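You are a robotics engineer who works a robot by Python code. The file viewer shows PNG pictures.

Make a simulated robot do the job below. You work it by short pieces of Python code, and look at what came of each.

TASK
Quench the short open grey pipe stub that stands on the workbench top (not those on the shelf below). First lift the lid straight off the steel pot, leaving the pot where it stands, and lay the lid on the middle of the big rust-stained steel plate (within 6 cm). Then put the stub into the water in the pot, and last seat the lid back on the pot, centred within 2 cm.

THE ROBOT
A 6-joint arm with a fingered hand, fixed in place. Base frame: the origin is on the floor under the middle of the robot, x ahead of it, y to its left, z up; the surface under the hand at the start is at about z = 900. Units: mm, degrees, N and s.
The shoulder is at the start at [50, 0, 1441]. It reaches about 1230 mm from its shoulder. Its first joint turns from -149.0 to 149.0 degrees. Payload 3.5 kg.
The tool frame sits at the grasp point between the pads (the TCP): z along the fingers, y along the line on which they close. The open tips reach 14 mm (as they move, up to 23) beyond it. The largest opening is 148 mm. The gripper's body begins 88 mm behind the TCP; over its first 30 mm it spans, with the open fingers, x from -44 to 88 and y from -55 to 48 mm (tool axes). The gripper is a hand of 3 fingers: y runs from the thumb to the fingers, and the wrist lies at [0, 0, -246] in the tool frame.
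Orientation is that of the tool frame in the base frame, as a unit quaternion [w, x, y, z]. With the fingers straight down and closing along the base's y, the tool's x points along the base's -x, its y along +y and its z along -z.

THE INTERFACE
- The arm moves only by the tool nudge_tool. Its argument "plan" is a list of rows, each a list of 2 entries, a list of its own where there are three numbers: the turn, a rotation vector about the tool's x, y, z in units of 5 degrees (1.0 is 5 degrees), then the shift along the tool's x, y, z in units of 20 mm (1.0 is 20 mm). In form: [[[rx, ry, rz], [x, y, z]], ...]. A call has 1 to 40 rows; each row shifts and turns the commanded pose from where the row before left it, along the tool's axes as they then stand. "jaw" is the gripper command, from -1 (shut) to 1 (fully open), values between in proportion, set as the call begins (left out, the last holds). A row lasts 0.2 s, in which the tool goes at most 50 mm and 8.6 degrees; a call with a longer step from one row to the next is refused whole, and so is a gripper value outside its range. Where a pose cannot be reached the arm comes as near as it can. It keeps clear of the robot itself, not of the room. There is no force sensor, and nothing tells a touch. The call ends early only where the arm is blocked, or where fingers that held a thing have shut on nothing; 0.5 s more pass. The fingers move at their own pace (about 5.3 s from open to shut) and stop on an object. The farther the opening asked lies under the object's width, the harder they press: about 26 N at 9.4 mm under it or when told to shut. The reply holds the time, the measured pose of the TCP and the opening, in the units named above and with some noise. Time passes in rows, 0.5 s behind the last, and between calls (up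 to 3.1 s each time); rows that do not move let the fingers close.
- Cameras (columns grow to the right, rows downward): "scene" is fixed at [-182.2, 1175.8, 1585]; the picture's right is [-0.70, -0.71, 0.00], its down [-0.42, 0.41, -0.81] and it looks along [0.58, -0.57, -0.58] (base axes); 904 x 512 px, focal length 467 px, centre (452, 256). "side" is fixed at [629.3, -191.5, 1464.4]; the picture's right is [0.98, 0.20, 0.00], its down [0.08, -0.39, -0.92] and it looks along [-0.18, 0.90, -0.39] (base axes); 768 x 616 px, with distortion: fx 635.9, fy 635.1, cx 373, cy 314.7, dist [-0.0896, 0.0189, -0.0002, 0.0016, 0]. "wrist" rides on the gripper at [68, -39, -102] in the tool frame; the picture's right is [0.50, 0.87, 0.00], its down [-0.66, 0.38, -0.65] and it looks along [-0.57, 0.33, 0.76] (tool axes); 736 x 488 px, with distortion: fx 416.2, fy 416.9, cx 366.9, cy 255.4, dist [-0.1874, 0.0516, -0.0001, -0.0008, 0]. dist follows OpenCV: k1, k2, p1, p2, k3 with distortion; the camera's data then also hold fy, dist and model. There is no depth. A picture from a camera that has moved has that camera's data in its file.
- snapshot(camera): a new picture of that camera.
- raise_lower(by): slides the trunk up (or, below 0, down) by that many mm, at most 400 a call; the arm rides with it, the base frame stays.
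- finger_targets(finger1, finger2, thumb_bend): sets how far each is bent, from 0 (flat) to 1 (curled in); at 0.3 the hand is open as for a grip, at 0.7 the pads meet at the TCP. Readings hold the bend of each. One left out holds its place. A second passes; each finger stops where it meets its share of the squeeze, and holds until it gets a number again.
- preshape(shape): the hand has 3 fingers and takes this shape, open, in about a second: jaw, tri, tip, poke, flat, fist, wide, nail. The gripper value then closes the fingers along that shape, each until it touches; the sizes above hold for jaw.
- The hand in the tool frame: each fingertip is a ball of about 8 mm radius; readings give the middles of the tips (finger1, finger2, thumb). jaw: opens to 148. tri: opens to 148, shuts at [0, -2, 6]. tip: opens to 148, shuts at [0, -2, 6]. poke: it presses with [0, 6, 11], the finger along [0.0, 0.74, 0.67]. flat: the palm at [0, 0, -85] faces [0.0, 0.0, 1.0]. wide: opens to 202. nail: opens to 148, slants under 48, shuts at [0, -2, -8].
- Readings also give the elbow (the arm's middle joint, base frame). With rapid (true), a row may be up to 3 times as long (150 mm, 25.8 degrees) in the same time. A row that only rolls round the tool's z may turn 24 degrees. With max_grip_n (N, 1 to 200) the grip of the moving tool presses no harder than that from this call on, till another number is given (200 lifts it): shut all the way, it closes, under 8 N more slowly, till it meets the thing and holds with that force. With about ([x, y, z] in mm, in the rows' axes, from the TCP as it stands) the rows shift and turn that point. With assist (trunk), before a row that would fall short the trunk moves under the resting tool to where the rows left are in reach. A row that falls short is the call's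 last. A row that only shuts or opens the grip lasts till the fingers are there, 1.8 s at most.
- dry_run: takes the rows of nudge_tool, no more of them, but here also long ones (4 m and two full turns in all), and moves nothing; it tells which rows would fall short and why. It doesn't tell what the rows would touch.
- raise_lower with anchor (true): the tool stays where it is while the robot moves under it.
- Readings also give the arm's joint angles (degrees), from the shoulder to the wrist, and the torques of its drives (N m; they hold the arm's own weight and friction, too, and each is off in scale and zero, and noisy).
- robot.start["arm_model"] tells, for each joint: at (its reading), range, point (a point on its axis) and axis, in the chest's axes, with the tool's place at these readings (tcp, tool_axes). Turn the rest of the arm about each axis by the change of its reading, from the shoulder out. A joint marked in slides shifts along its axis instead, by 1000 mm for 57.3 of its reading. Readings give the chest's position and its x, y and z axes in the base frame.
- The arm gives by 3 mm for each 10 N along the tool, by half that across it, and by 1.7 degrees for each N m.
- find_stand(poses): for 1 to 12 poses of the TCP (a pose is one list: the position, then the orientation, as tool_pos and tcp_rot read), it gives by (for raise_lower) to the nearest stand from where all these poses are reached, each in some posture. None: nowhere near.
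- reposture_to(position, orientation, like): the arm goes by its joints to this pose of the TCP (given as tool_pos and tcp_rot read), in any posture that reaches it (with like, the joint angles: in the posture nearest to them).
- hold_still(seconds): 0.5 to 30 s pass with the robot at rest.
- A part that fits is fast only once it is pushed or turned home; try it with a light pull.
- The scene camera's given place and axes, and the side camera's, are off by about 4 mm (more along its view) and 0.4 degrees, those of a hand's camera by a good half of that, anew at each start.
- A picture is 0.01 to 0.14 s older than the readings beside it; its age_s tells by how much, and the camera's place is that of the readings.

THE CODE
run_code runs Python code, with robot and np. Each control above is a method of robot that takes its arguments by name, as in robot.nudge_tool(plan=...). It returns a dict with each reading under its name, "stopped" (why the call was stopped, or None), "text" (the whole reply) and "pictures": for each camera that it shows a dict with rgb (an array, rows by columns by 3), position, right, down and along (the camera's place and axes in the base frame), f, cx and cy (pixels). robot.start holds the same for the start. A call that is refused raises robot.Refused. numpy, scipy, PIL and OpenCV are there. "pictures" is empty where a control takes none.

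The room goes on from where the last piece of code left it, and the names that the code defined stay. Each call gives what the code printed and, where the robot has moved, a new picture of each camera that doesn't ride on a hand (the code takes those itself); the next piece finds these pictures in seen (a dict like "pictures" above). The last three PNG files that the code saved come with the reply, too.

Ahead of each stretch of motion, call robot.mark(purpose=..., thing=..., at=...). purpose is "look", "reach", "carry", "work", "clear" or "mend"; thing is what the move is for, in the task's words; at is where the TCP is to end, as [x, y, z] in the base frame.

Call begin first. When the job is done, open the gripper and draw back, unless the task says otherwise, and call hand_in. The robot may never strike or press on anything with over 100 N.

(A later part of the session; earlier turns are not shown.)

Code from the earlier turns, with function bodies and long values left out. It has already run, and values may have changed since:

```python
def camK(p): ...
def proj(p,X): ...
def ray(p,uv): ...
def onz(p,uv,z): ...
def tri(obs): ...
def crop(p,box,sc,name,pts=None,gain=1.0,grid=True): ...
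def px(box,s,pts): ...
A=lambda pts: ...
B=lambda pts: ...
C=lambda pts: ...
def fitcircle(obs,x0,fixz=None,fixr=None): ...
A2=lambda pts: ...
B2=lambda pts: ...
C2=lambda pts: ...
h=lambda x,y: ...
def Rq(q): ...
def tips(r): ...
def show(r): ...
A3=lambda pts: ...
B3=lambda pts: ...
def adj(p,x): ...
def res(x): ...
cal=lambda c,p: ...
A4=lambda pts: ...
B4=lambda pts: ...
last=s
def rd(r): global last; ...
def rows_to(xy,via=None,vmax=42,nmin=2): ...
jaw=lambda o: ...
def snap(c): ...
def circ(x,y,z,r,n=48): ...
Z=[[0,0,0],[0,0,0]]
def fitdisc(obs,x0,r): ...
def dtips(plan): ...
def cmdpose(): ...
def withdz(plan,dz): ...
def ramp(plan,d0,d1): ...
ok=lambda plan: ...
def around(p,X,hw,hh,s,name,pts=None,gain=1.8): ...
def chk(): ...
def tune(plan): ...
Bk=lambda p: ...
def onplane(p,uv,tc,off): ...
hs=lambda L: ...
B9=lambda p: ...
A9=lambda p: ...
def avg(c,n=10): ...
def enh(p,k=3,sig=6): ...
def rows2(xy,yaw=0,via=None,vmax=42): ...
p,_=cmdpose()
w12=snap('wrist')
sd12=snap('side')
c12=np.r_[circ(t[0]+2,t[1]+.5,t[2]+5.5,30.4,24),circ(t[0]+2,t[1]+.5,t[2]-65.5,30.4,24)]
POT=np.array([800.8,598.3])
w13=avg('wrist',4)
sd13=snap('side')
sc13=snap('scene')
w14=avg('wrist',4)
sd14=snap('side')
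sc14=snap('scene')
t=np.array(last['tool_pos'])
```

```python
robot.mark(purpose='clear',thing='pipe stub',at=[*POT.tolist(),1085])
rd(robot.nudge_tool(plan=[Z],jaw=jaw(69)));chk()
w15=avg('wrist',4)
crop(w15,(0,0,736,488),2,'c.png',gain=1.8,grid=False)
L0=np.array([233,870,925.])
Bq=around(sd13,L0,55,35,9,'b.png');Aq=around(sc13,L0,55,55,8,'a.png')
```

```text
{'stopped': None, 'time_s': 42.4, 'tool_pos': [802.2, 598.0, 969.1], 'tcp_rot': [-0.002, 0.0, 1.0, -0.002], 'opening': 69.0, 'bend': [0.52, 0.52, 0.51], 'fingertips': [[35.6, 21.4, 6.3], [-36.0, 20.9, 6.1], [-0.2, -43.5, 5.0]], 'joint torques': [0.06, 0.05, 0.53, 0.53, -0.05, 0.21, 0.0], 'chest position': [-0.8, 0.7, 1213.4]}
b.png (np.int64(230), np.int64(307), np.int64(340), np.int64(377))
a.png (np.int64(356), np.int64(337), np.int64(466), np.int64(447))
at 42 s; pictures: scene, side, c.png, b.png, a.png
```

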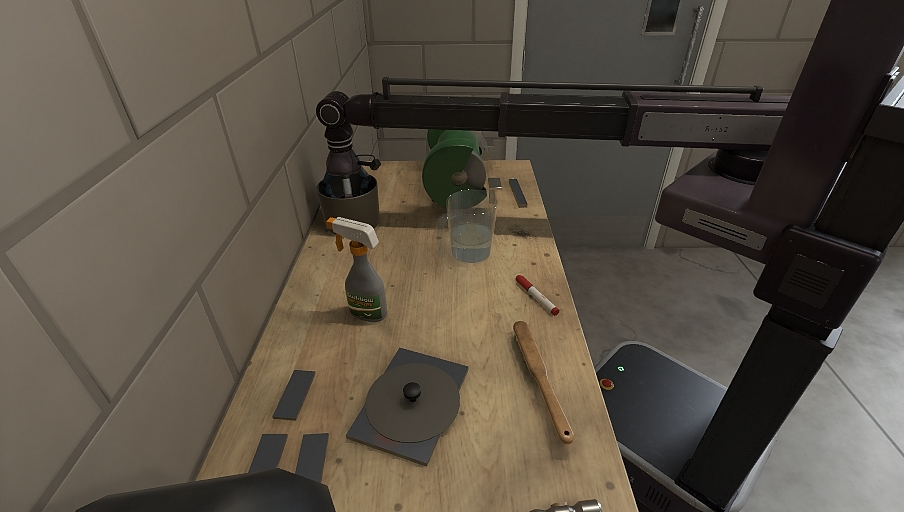

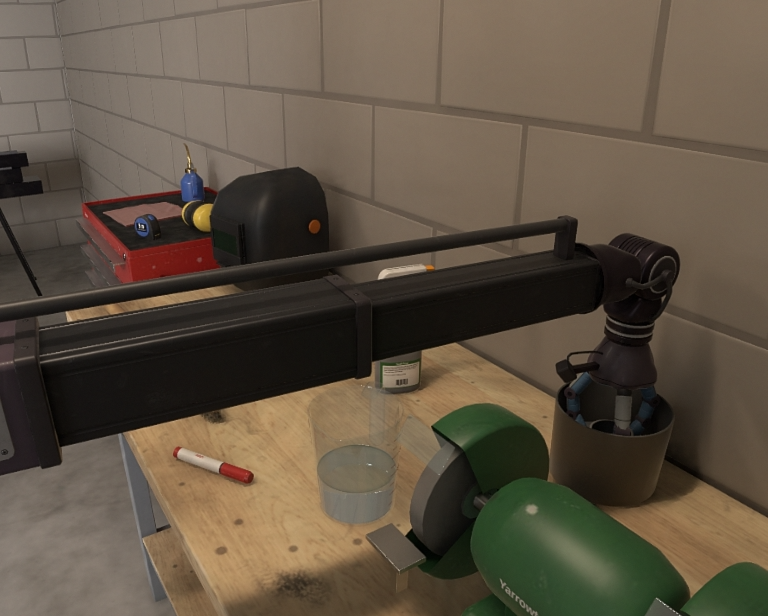

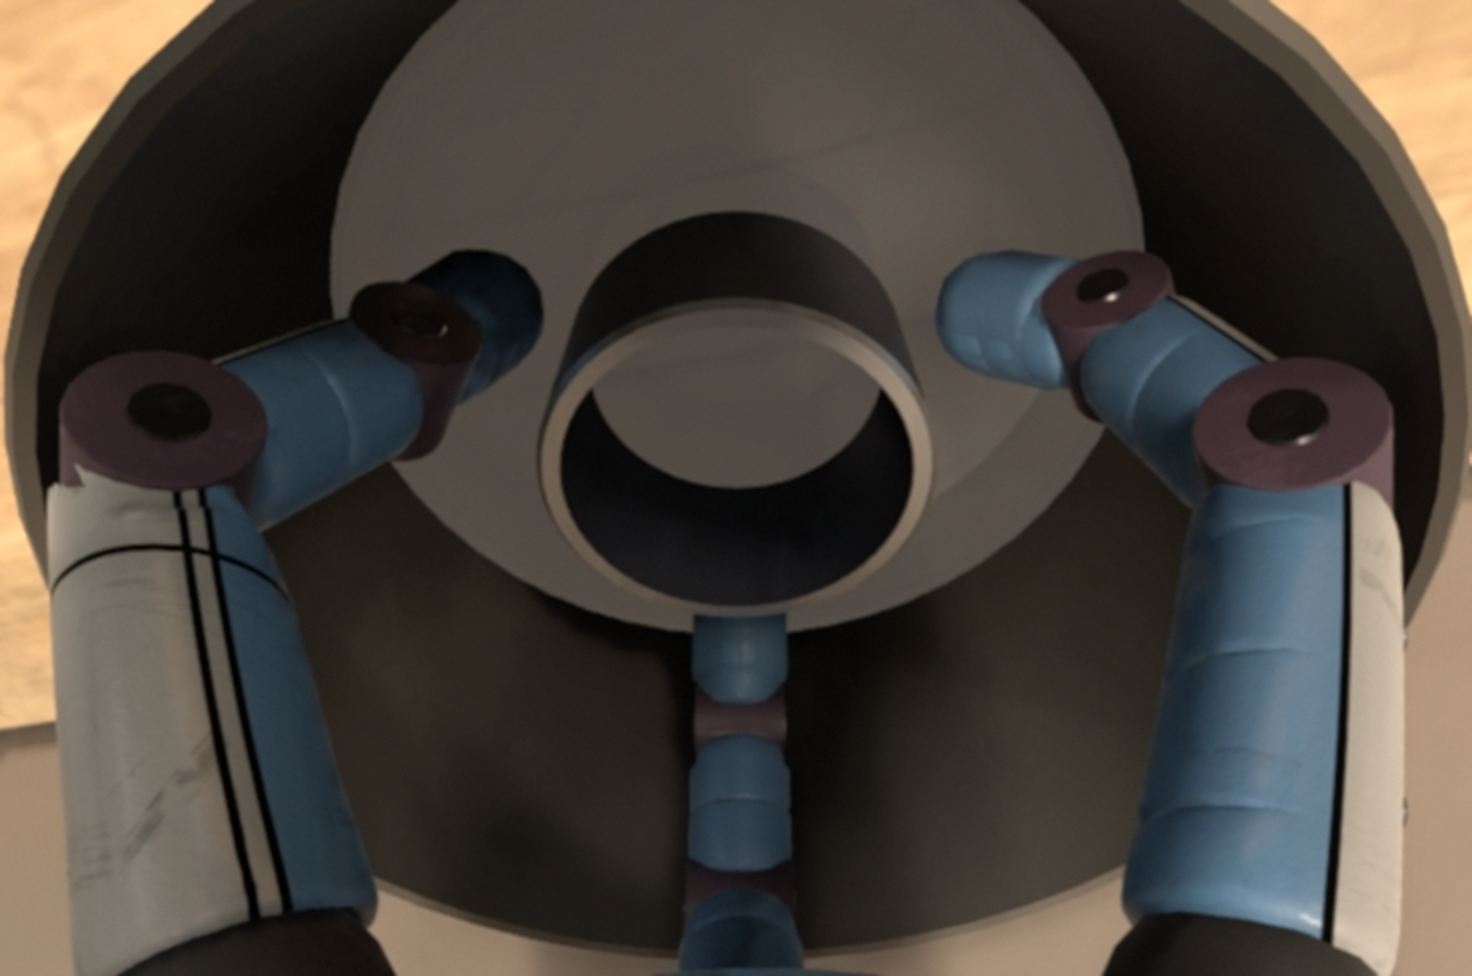

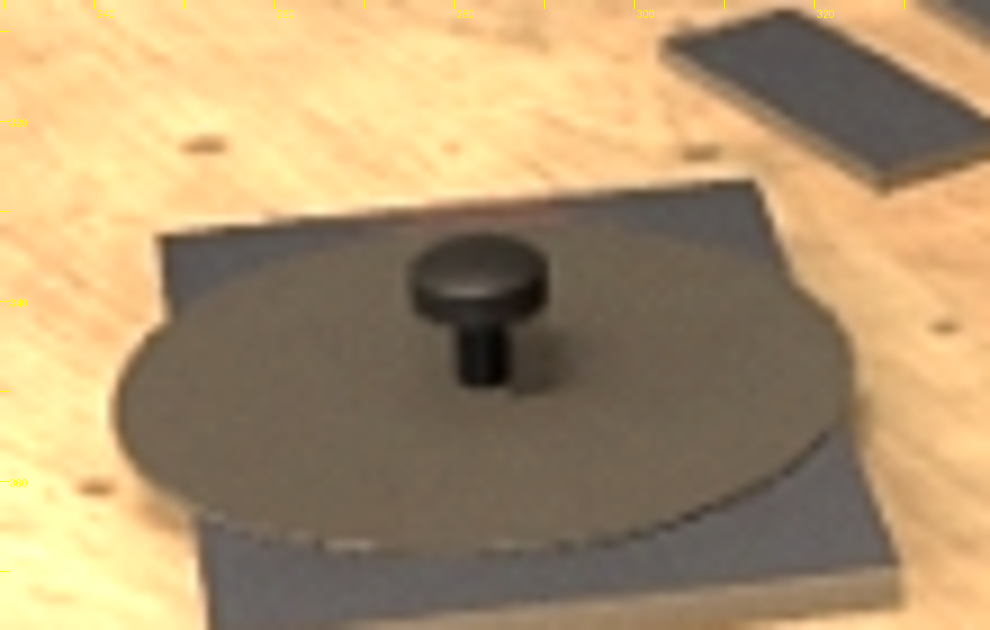

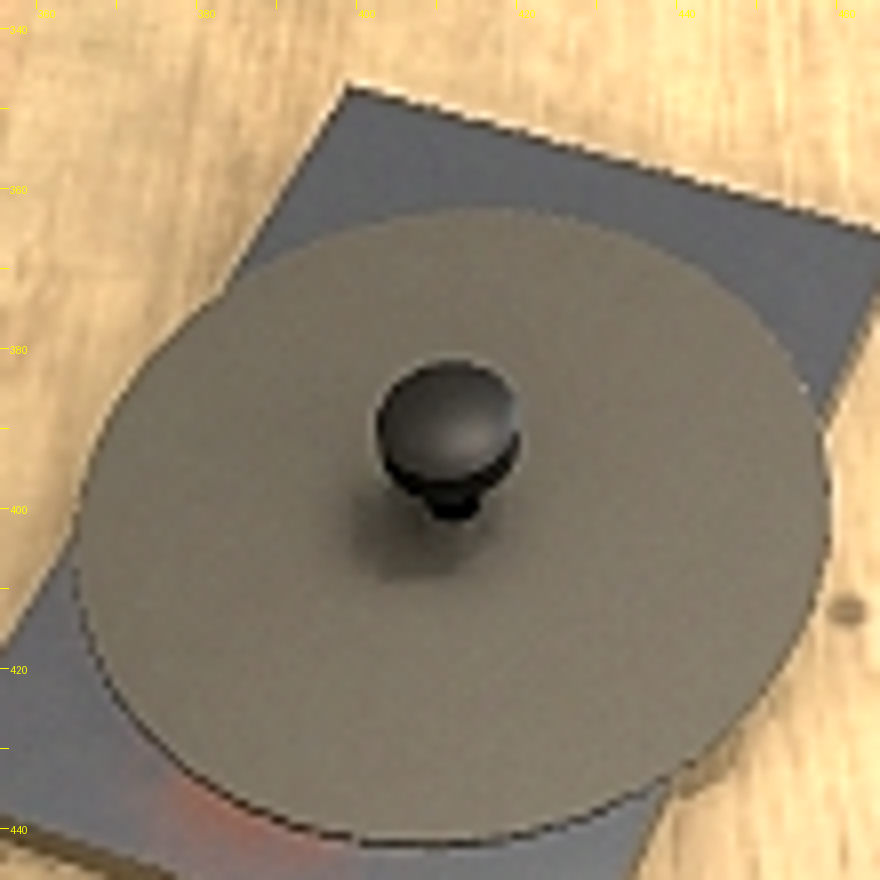

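```python
K,e=tri([(sd13,Bq([(480,281)])[0]),(sc13,Aq([(448,430)])[0])]);print('knob',K,e)
print('lid',fitdisc([(sd13,Bq([(112,410),(175,315),(300,255),(700,245),(800,290),(856,375),(800,460),(660,525),(480,550),(340,545),(190,505)])),(sc13,Aq([(75,560),(110,410),(220,292),(350,225),(500,207),(650,245),(770,340),(831,510),(780,675),(660,785),(430,846),(250,810),(120,700)]))],[231,870,910],81.4))
rd(robot.raise_lower(by=1170-last['tool_pos'][2]));chk()
w16=snap('wrist');crop(w16,(130,0,606,330),2,'b.png',gain=1.8,grid=False)
KN=K[:2]+np.array([1.0,0])
robot.mark(purpose='reach',thing='lid of the steel pot',at=[*KN.tolist(),929])
rd(robot.nudge_tool(plan=rows2(KN,vmax=46),jaw=jaw(58)));chk()
w17=snap('wrist')
crop(w17,(200,0,540,200),4,'c.png',pts=proj(w17,np.r_[circ(*KN,909.5,81.4),circ(*KN,933,15,16)]),gain=1.6,grid=False)
```

```text
knob [229.47 870.5  934.06] [0.3, 0.3]
lid (array([229.42, 870.55, 910.09,  -0.34,  -0.08]), np.float64(0.28021789131304903))
{'stopped': None, 'time_s': 45.0, 'tool_pos': [801.2, 598.6, 1169.4], 'tcp_rot': [-0.002, 0.0, 1.0, -0.002], 'opening': 70.1, 'bend': [0.52, 0.51, 0.51], 'fingertips': [[35.6, 21.4, 6.3], [-37.5, 21.9, 5.8], [-0.2, -43.5, 5.0]], 'joint torques': [-0.3, 0.06, -0.16, -0.03, -0.01, 0.01, 0.0], 'chest position': [-0.3, -0.2, 1414.5]}
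from [ 800.72  598.82 1169.03] rows 18
start -2.0 2.0 end -3.5 0.5
{'stopped': None, 'time_s': 49.2, 'tool_pos': [232.2, 871.8, 1169.4], 'tcp_rot': [-0.002, 0.0, 1.0, -0.002], 'opening': 58.6, 'bend': [0.55, 0.55, 0.54], 'fingertips': [[31.3, 19.4, 6.1], [-32.8, 18.5, 6.1], [-0.5, -37.9, 5.8]], 'joint torques': [-0.33, 0.05, -0.34, 0.17, 0.07, 0.0, 0.01], 'chest position': [-0.2, 0.0, 1414.0]}
at 49 s; pictures: scene, side, b.png, c.png
```

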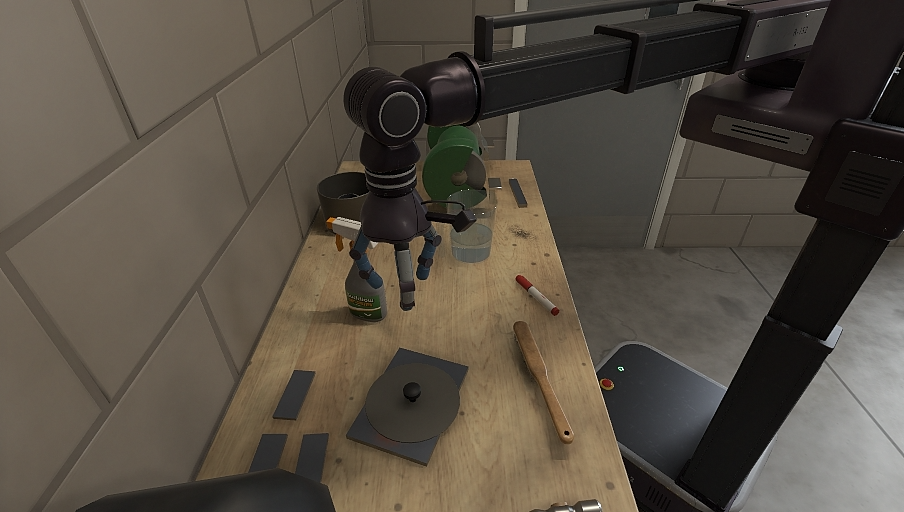

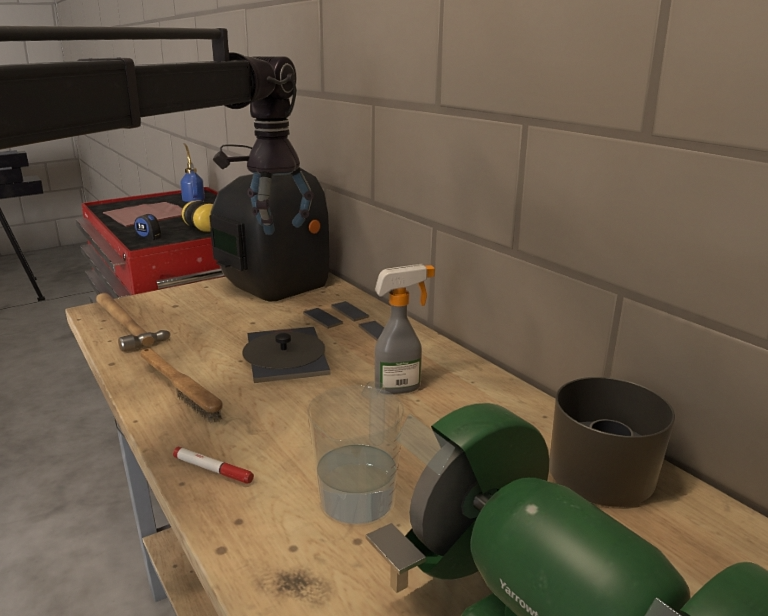

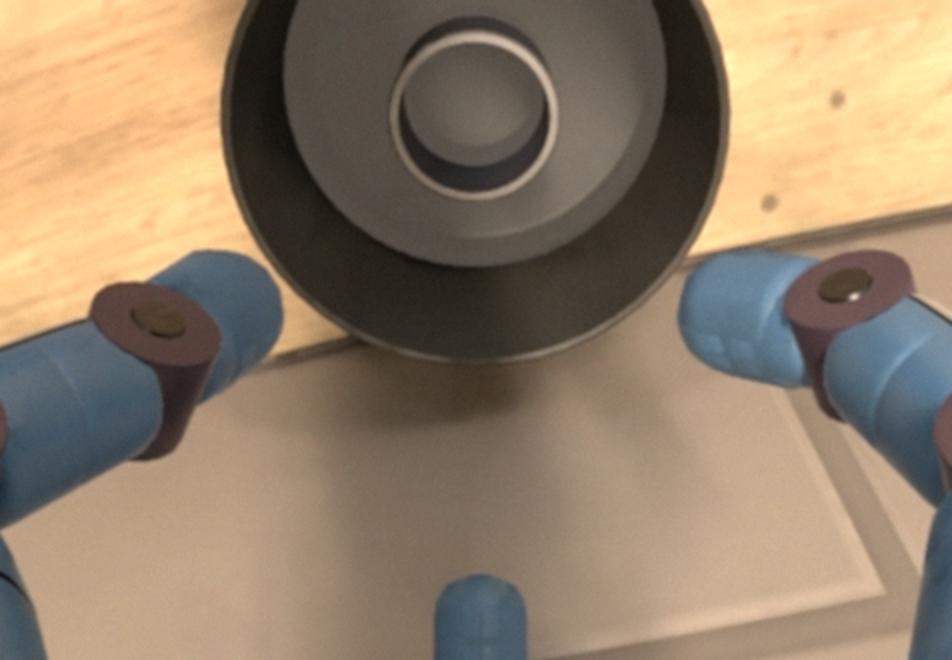

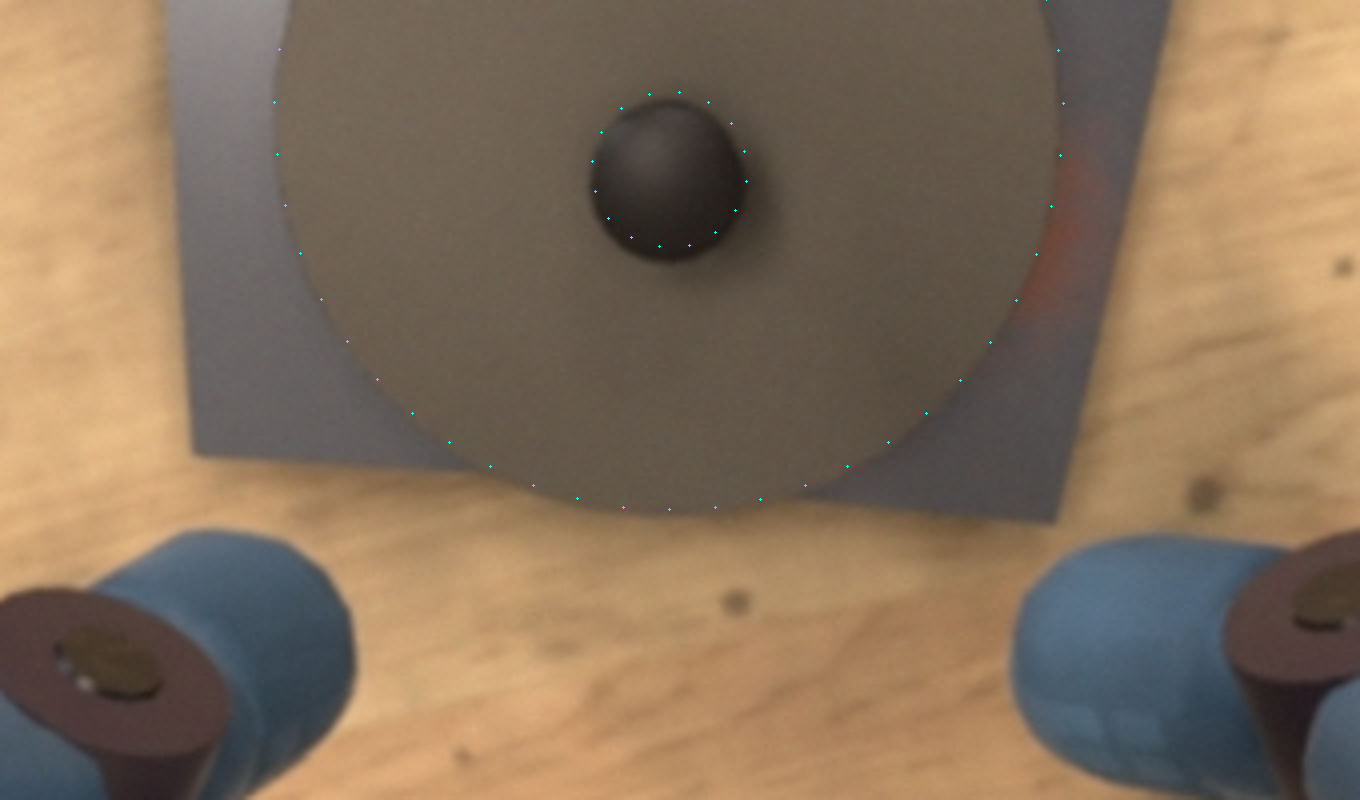

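```python
rd(robot.raise_lower(by=930-last['tool_pos'][2]));chk()
w18=snap('wrist');t=np.array(last['tool_pos'])
u,v=proj(w18,[t[0],t[1],937])[0].round().astype(int);g=w18['rgb'].mean(2)
dark=g[v-25:v+25,u-25:u+25].mean();ring=g[v-110:v-80,u-30:u+30].mean();print(dark,ring)
crop(w18,(184,120,552,364),3,'a.png',pts=proj(w18,np.r_[circ(t[0],t[1],937,15,16),tips(last)]),gain=1.8,grid=False)
assert dark<.8*ring
rd(robot.nudge_tool(plan=[Z],jaw=-1));chk()
w19=snap('wrist');sd19=snap('side')
crop(w19,(184,120,552,364),3,'c.png',gain=1.8,grid=False)
Bq=around(sd19,t,70,50,7,'b.png',circ(*K[:2],910,81.4))
```

```text
{'stopped': None, 'time_s': 52.4, 'tool_pos': [232.4, 870.3, 929.0], 'tcp_rot': [-0.002, 0.0, 1.0, -0.002], 'opening': 58.6, 'bend': [0.55, 0.55, 0.54], 'fingertips': [[31.3, 19.4, 6.1], [-32.8, 18.5, 6.1], [-0.5, -37.9, 5.8]], 'joint torques': [0.33, 0.06, 0.29, 0.26, 0.01, -0.03, -0.02], 'chest position': [1.1, 1.2, 1175.0]}
21.986933333333333 41.12888888888889
{'stopped': None, 'time_s': 55.0, 'tool_pos': [232.5, 870.4, 928.8], 'tcp_rot': [-0.002, 0.0, 1.0, -0.002], 'opening': 20.3, 'bend': [0.7, 0.69, 0.65], 'fingertips': [[9.6, 5.8, 3.1], [-9.9, 6.7, 2.6], [-0.7, -12.8, 2.9]], 'joint torques': [-0.03, 0.05, -0.1, -0.09, 0.0, -0.01, 0.0], 'chest position': [1.1, 1.3, 1175.0]}
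b.png (np.int64(215), np.int64(290), np.int64(355), np.int64(390))
at 55 s; pictures: scene, side, a.png, c.png, b.png
```

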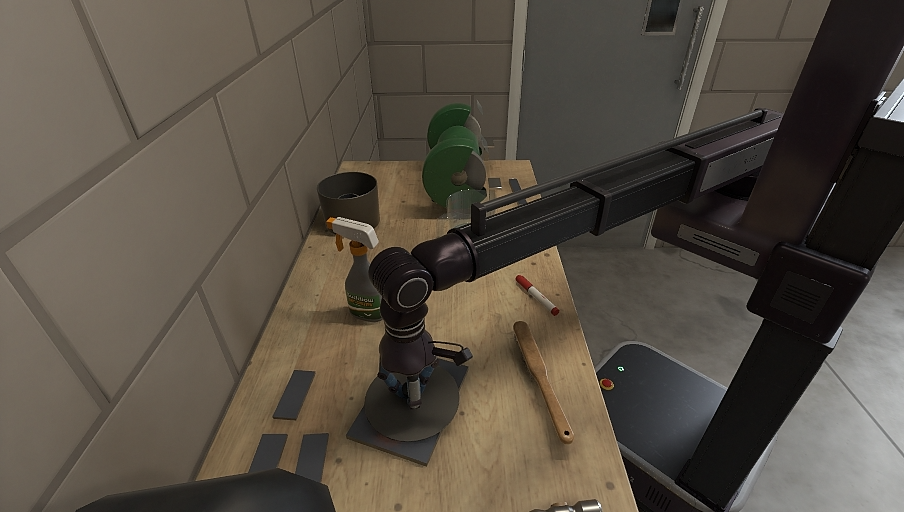

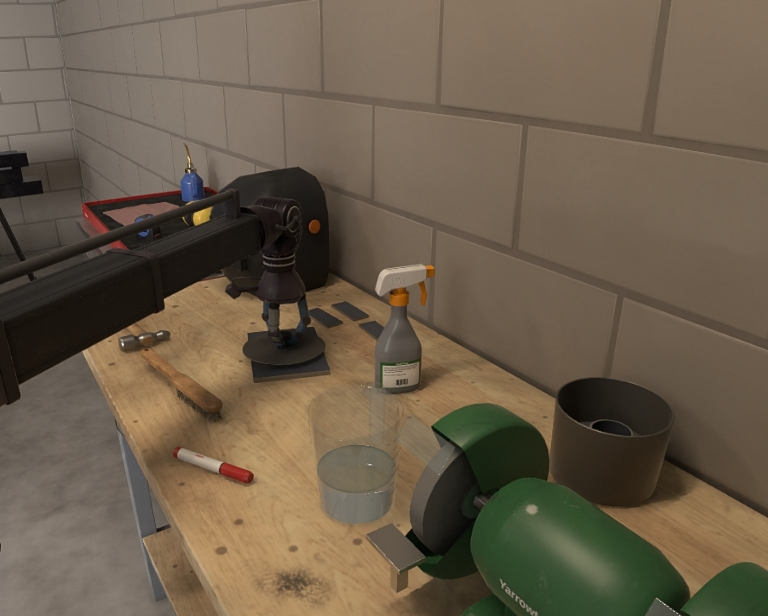

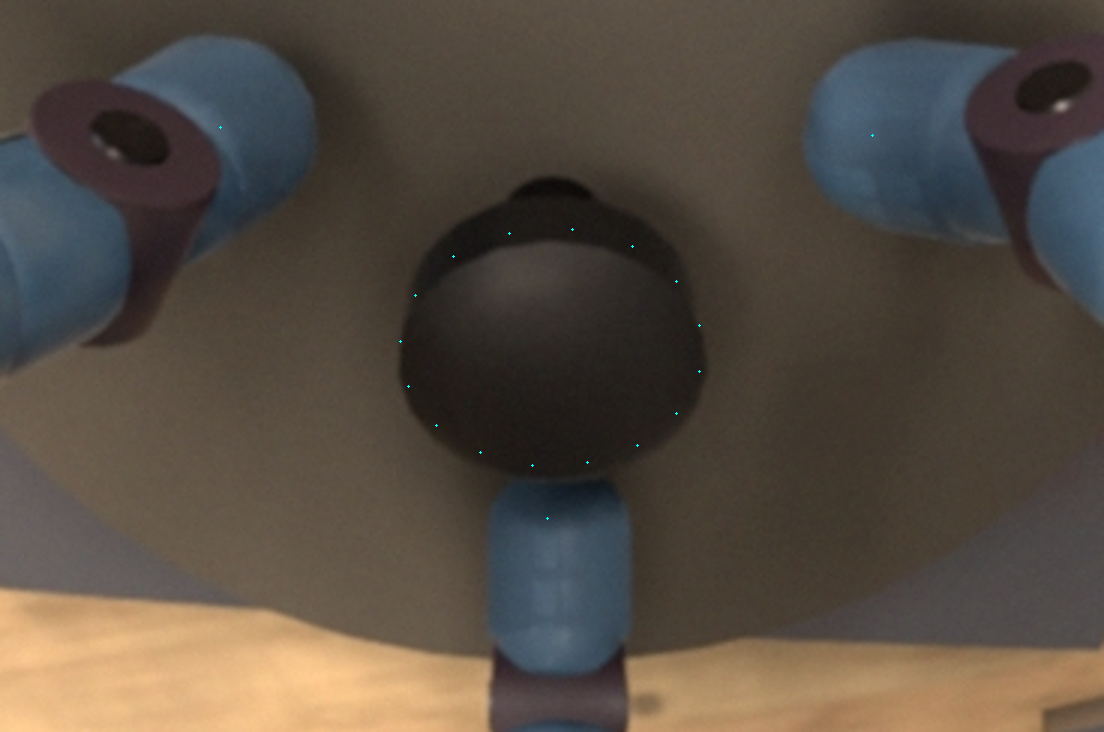

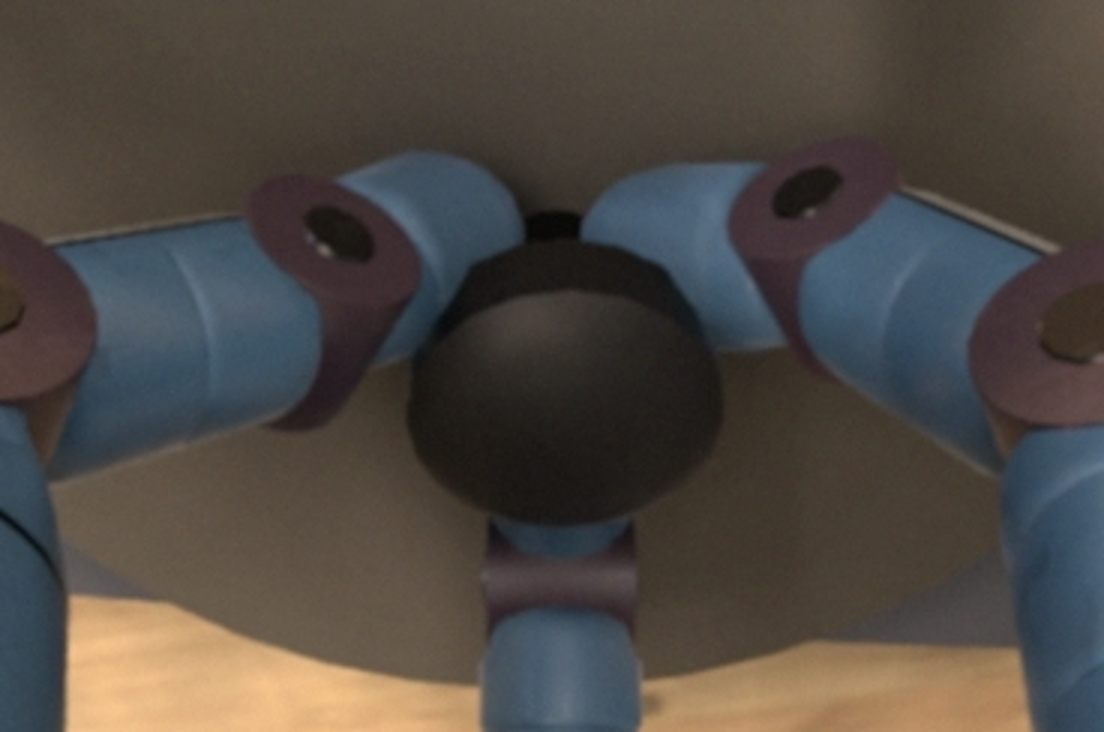

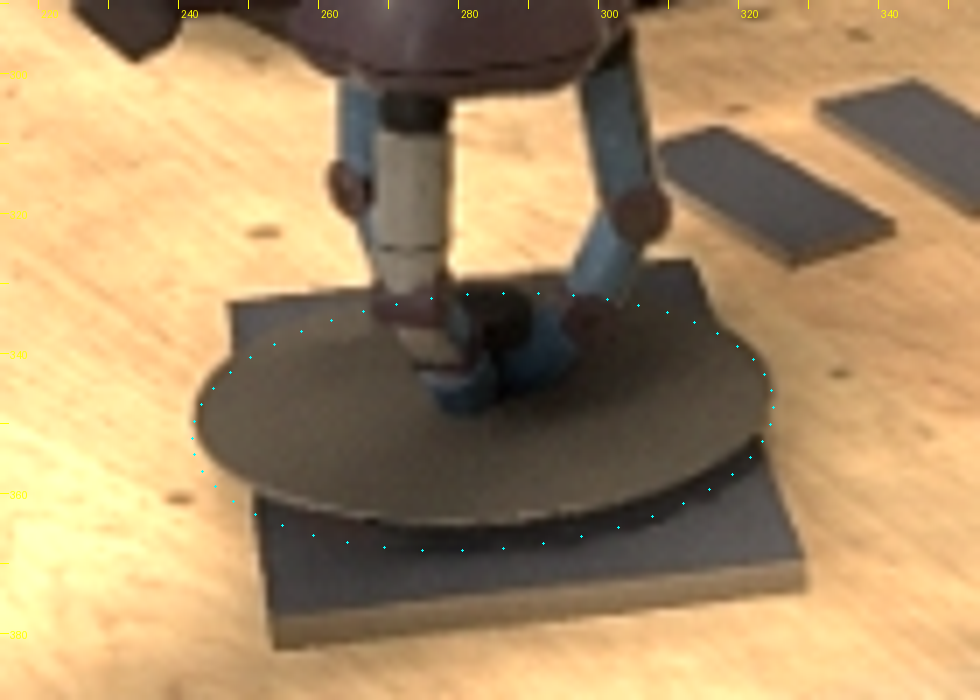

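```python
robot.mark(purpose='carry',thing='lid of the steel pot',at=[*POT.tolist(),1032])
rd(robot.raise_lower(by=1186-last['tool_pos'][2]));chk()
sd20=snap('side');sc20=snap('scene');t=np.array(last['tool_pos'])
c5=circ(t[0]-2,t[1],t[2]-13,81.4)
Bq=around(sd20,t,60,40,8,'b.png',c5);Aq=around(sc20,t,75,65,6,'a.png',c5)
```

```text
{'stopped': None, 'time_s': 58.6, 'tool_pos': [232.6, 870.8, 1187.4], 'tcp_rot': [-0.002, 0.0, 1.0, -0.002], 'opening': 20.2, 'bend': [0.7, 0.7, 0.65], 'fingertips': [[7.8, 6.6, 2.5], [-9.9, 6.7, 2.6], [0.4, -12.6, 2.3]], 'joint torques': [-0.05, 0.07, -0.14, -0.11, 0.0, -0.02, 0.01], 'chest position': [-0.6, 1.7, 1433.2]}
b.png (np.int64(217), np.int64(171), np.int64(337), np.int64(251))
a.png (np.int64(325), np.int64(206), np.int64(475), np.int64(336))
at 59 s; pictures: scene, side, b.png, a.png
```

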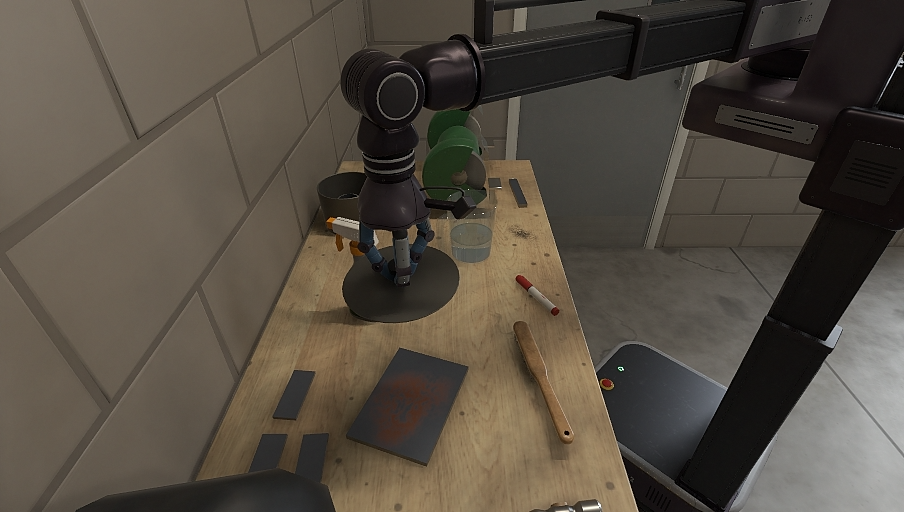

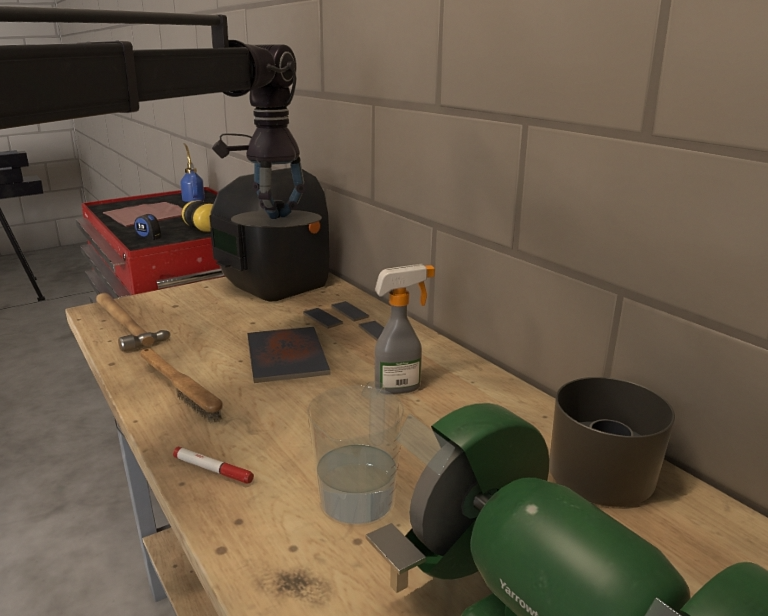

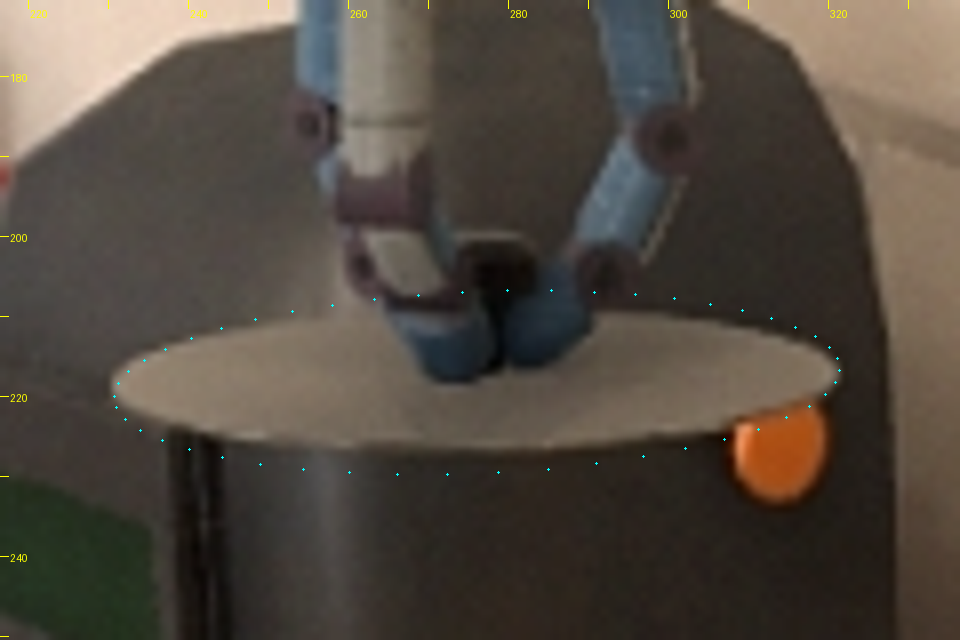

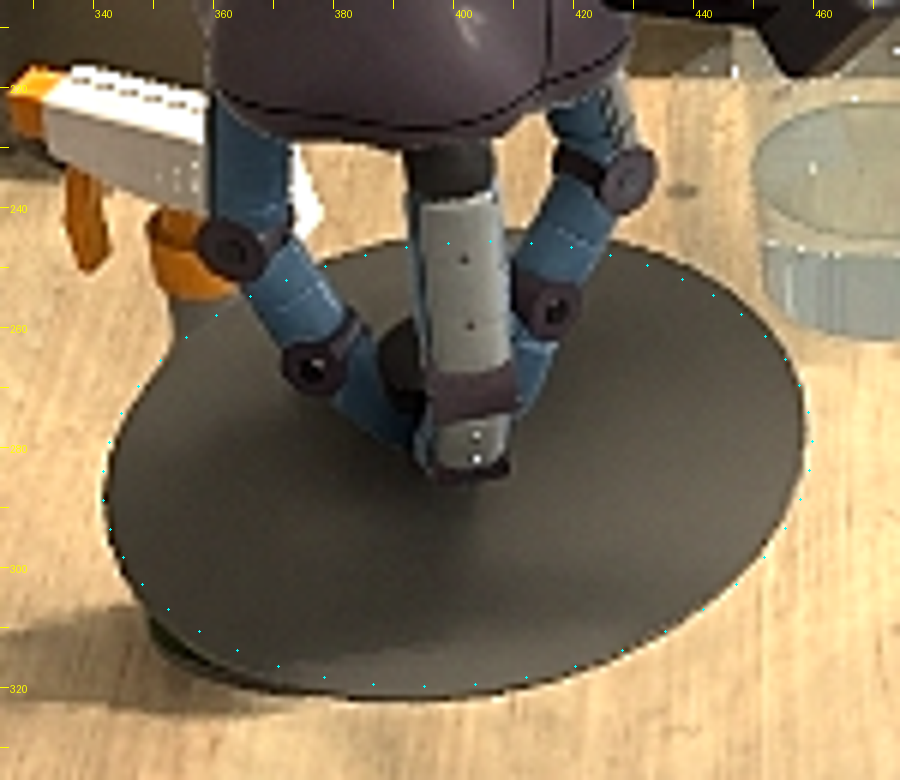

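```python
print('lid',fitdisc([(sd20,Bq([(110,385),(150,350),(250,322),(640,311),(760,325),(840,370),(780,410),(620,441),(460,450),(300,443),(170,421)])),(sc20,Aq([(103,490),(130,400),(175,342),(360,250),(640,246),(750,310),(806,420),(770,540),(660,632),(540,682),(400,701),(220,668),(130,575)]))],[231,871,1174],81.4))
rd(robot.nudge_tool(plan=rows2([800.8,597.2],vmax=42)));chk()
sd21=snap('side');sc21=snap('scene');t=np.array(last['tool_pos'])
c5=np.r_[circ(t[0],t[1],t[2]-13,81.4),circ(800.3,596.8,1015.3,77.9)]
crop(sd21,(540,220,740,520),4,'b.png',pts=proj(sd21,c5),gain=1.8)
crop(sc21,(280,80,400,240),7,'a.png',pts=proj(sc21,c5),gain=1.8)
```

```text
lid (array([ 230.35,  872.08, 1175.32,   -3.36,    0.01]), np.float64(0.4594165264148353))
from [ 232.35  870.27 1186.8 ] rows 20
start -2.0 2.0 end -3.5 -1.0
{'stopped': None, 'time_s': 62.0, 'tool_pos': [648.7, 668.7, 1188.0], 'tcp_rot': [0.001, 0.0, 1.0, 0.0], 'opening': 19.8, 'bend': [0.7, 0.7, 0.65], 'fingertips': [[9.6, 5.8, 2.9], [-8.6, 5.5, 3.4], [0.4, -12.6, 2.3]], 'joint torques': [0.4, 0.05, 0.45, 0.32, -0.12, 0.06, 0.04], 'chest position': [-0.9, 2.0, 1433.2]}
Traceback (most recent call last):
  File "code36", line 3, in <module>
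    rd(robot.nudge_tool(plan=rows2([800.8,597.2],vmax=42)));chk()
                                                            ~~~^^
  File "code20", line 4, in chk
    if l or last['stopped']: raise RuntimeError(str(l)+str(last['stopped']))
                             ^^^^^^^^^^^^^^^^^^^^^^^^^^^^^^^^^^^^^^^^^^^^^^^
RuntimeError: ["out of reach, approached as far as the arm can: row 14 (row 14: the arm can't take that pose from this posture; short by 10.0 mm and 0.0 degrees)"]None
at 62 s; pictures: scene, side
```

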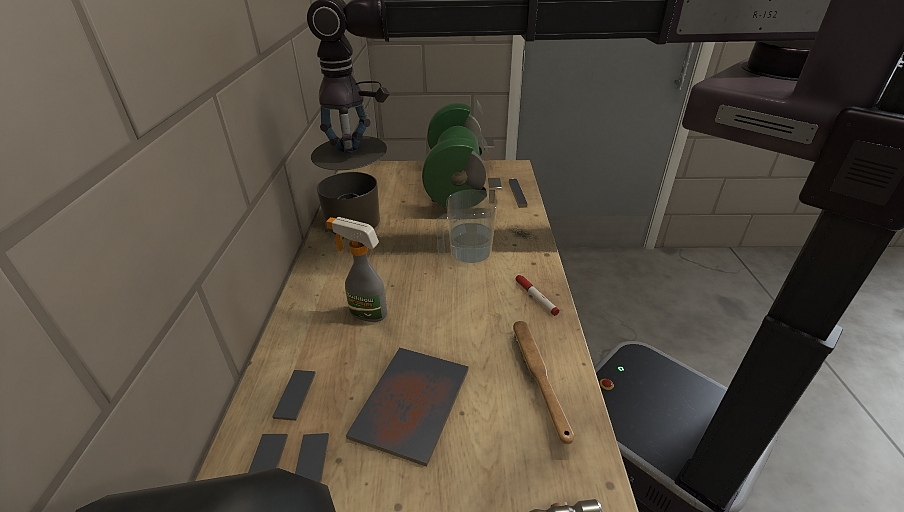

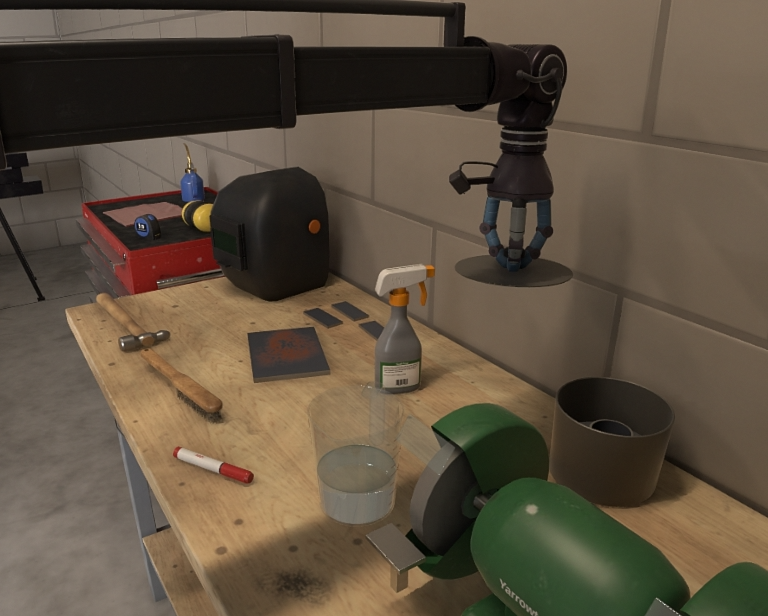

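```python
def tune(plan):
    g=np.arange(-7,7.01,.5)
    a=[d for d in g if ok(withdz(plan[:3],d))];d0=float(np.median(a))
    b=[d for d in g if ok(ramp(plan,d0,d))];d1=float(np.clip((d0+np.median(b))/2,b[0]+.5,b[-1]-.5))
    p=ramp(plan,d0,d1);print('start',a[0],a[-1],'end',b[0],b[-1],d0,d1);assert ok(p);return p
rd(robot.nudge_tool(plan=rows2([800.8,597.2],vmax=32)));chk()
sd21=snap('side');sc21=snap('scene');t=np.array(last['tool_pos'])
c5=np.r_[circ(t[0],t[1],t[2]-13,81.4),circ(800.3,596.8,1015.3,77.9)]
crop(sd21,(540,220,740,520),4,'b.png',pts=proj(sd21,c5),gain=1.8)
crop(sc21,(280,80,400,240),7,'a.png',pts=proj(sc21,c5),gain=1.8)
```

```text
from [ 650.47  670.43 1188.7 ] rows 10
start -3.0 2.0 end -3.0 1.0 -0.75 -0.875
{'stopped': None, 'time_s': 64.6, 'tool_pos': [799.9, 597.5, 1187.0], 'tcp_rot': [0.002, 0.0, 1.0, 0.0], 'opening': 19.7, 'bend': [0.7, 0.7, 0.65], 'fingertips': [[9.6, 5.8, 2.9], [-8.6, 5.5, 3.4], [0.4, -12.6, 2.3]], 'joint torques': [-0.03, 0.05, -0.21, -0.17, -0.07, 0.02, 0.01], 'chest position': [-0.4, 1.6, 1433.2]}
at 65 s; pictures: scene, side, b.png, a.png
```

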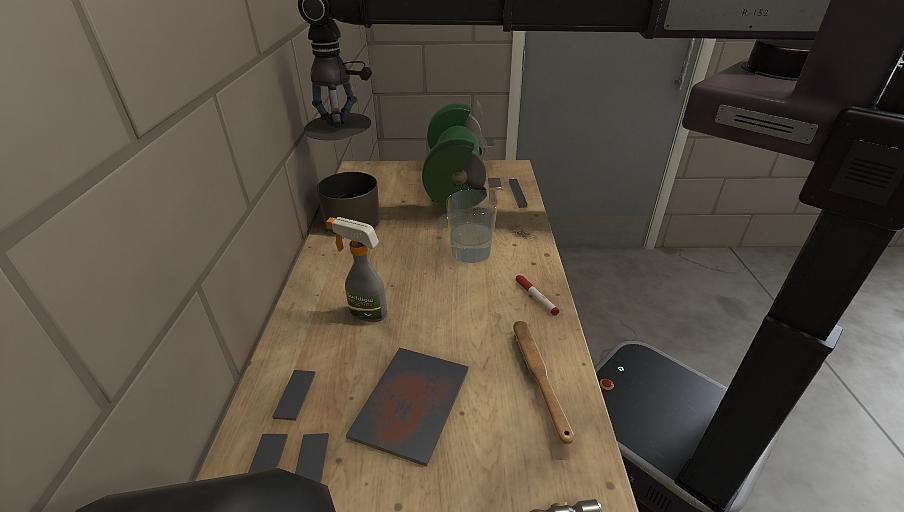

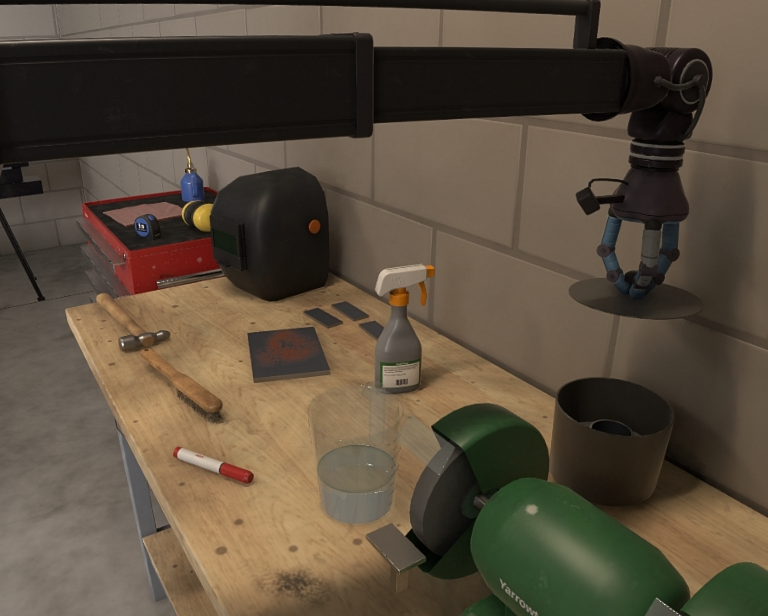

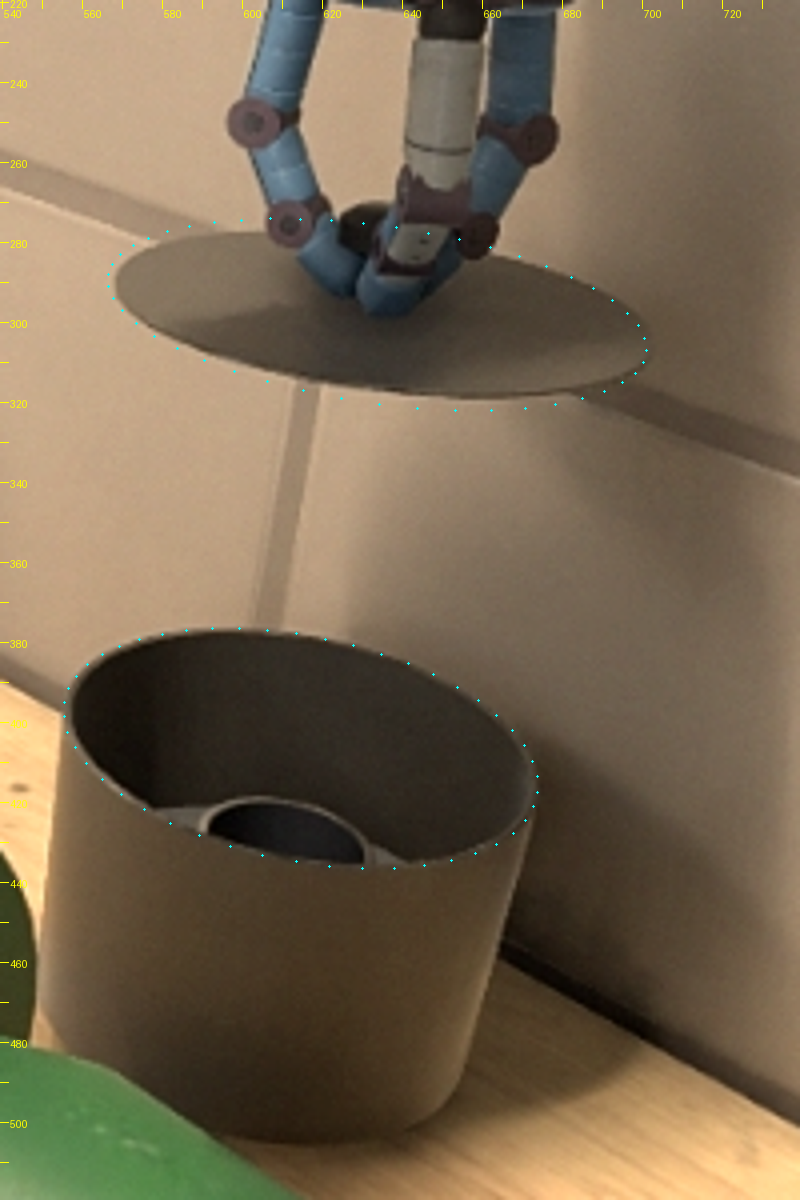

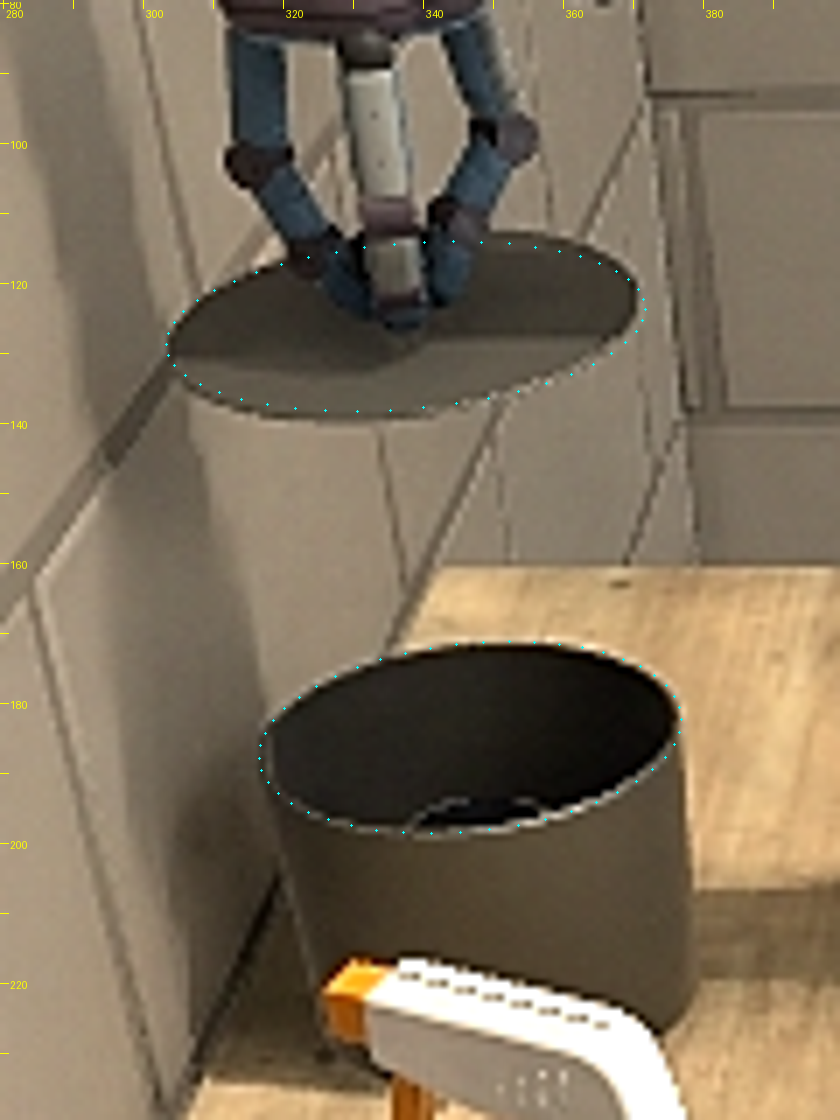

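```python
rd(robot.raise_lower(by=1031.5-last['tool_pos'][2]));chk()
sd22=snap('side');sc22=snap('scene')
c0=circ(800.66,597.54,1016.0,81.35)
crop(sd22,(540,320,700,460),6,'b.png',pts=proj(sd22,c0),gain=1.8)
crop(sc22,(305,140,395,225),10,'a.png',pts=proj(sc22,c0),gain=1.8)
```

```text
{'stopped': None, 'time_s': 67.1, 'tool_pos': [800.0, 597.6, 1032.3], 'tcp_rot': [0.001, 0.0, 1.0, 0.002], 'opening': 19.9, 'bend': [0.7, 0.7, 0.65], 'fingertips': [[7.7, 5.8, 2.0], [-8.6, 5.5, 3.4], [0.3, -13.5, 1.1]], 'joint torques': [0.23, 0.06, -0.44, -0.35, -0.1, -0.22, -0.05], 'chest position': [0.2, -0.4, 1277.1]}
at 67 s; pictures: scene, side, b.png, a.png
```

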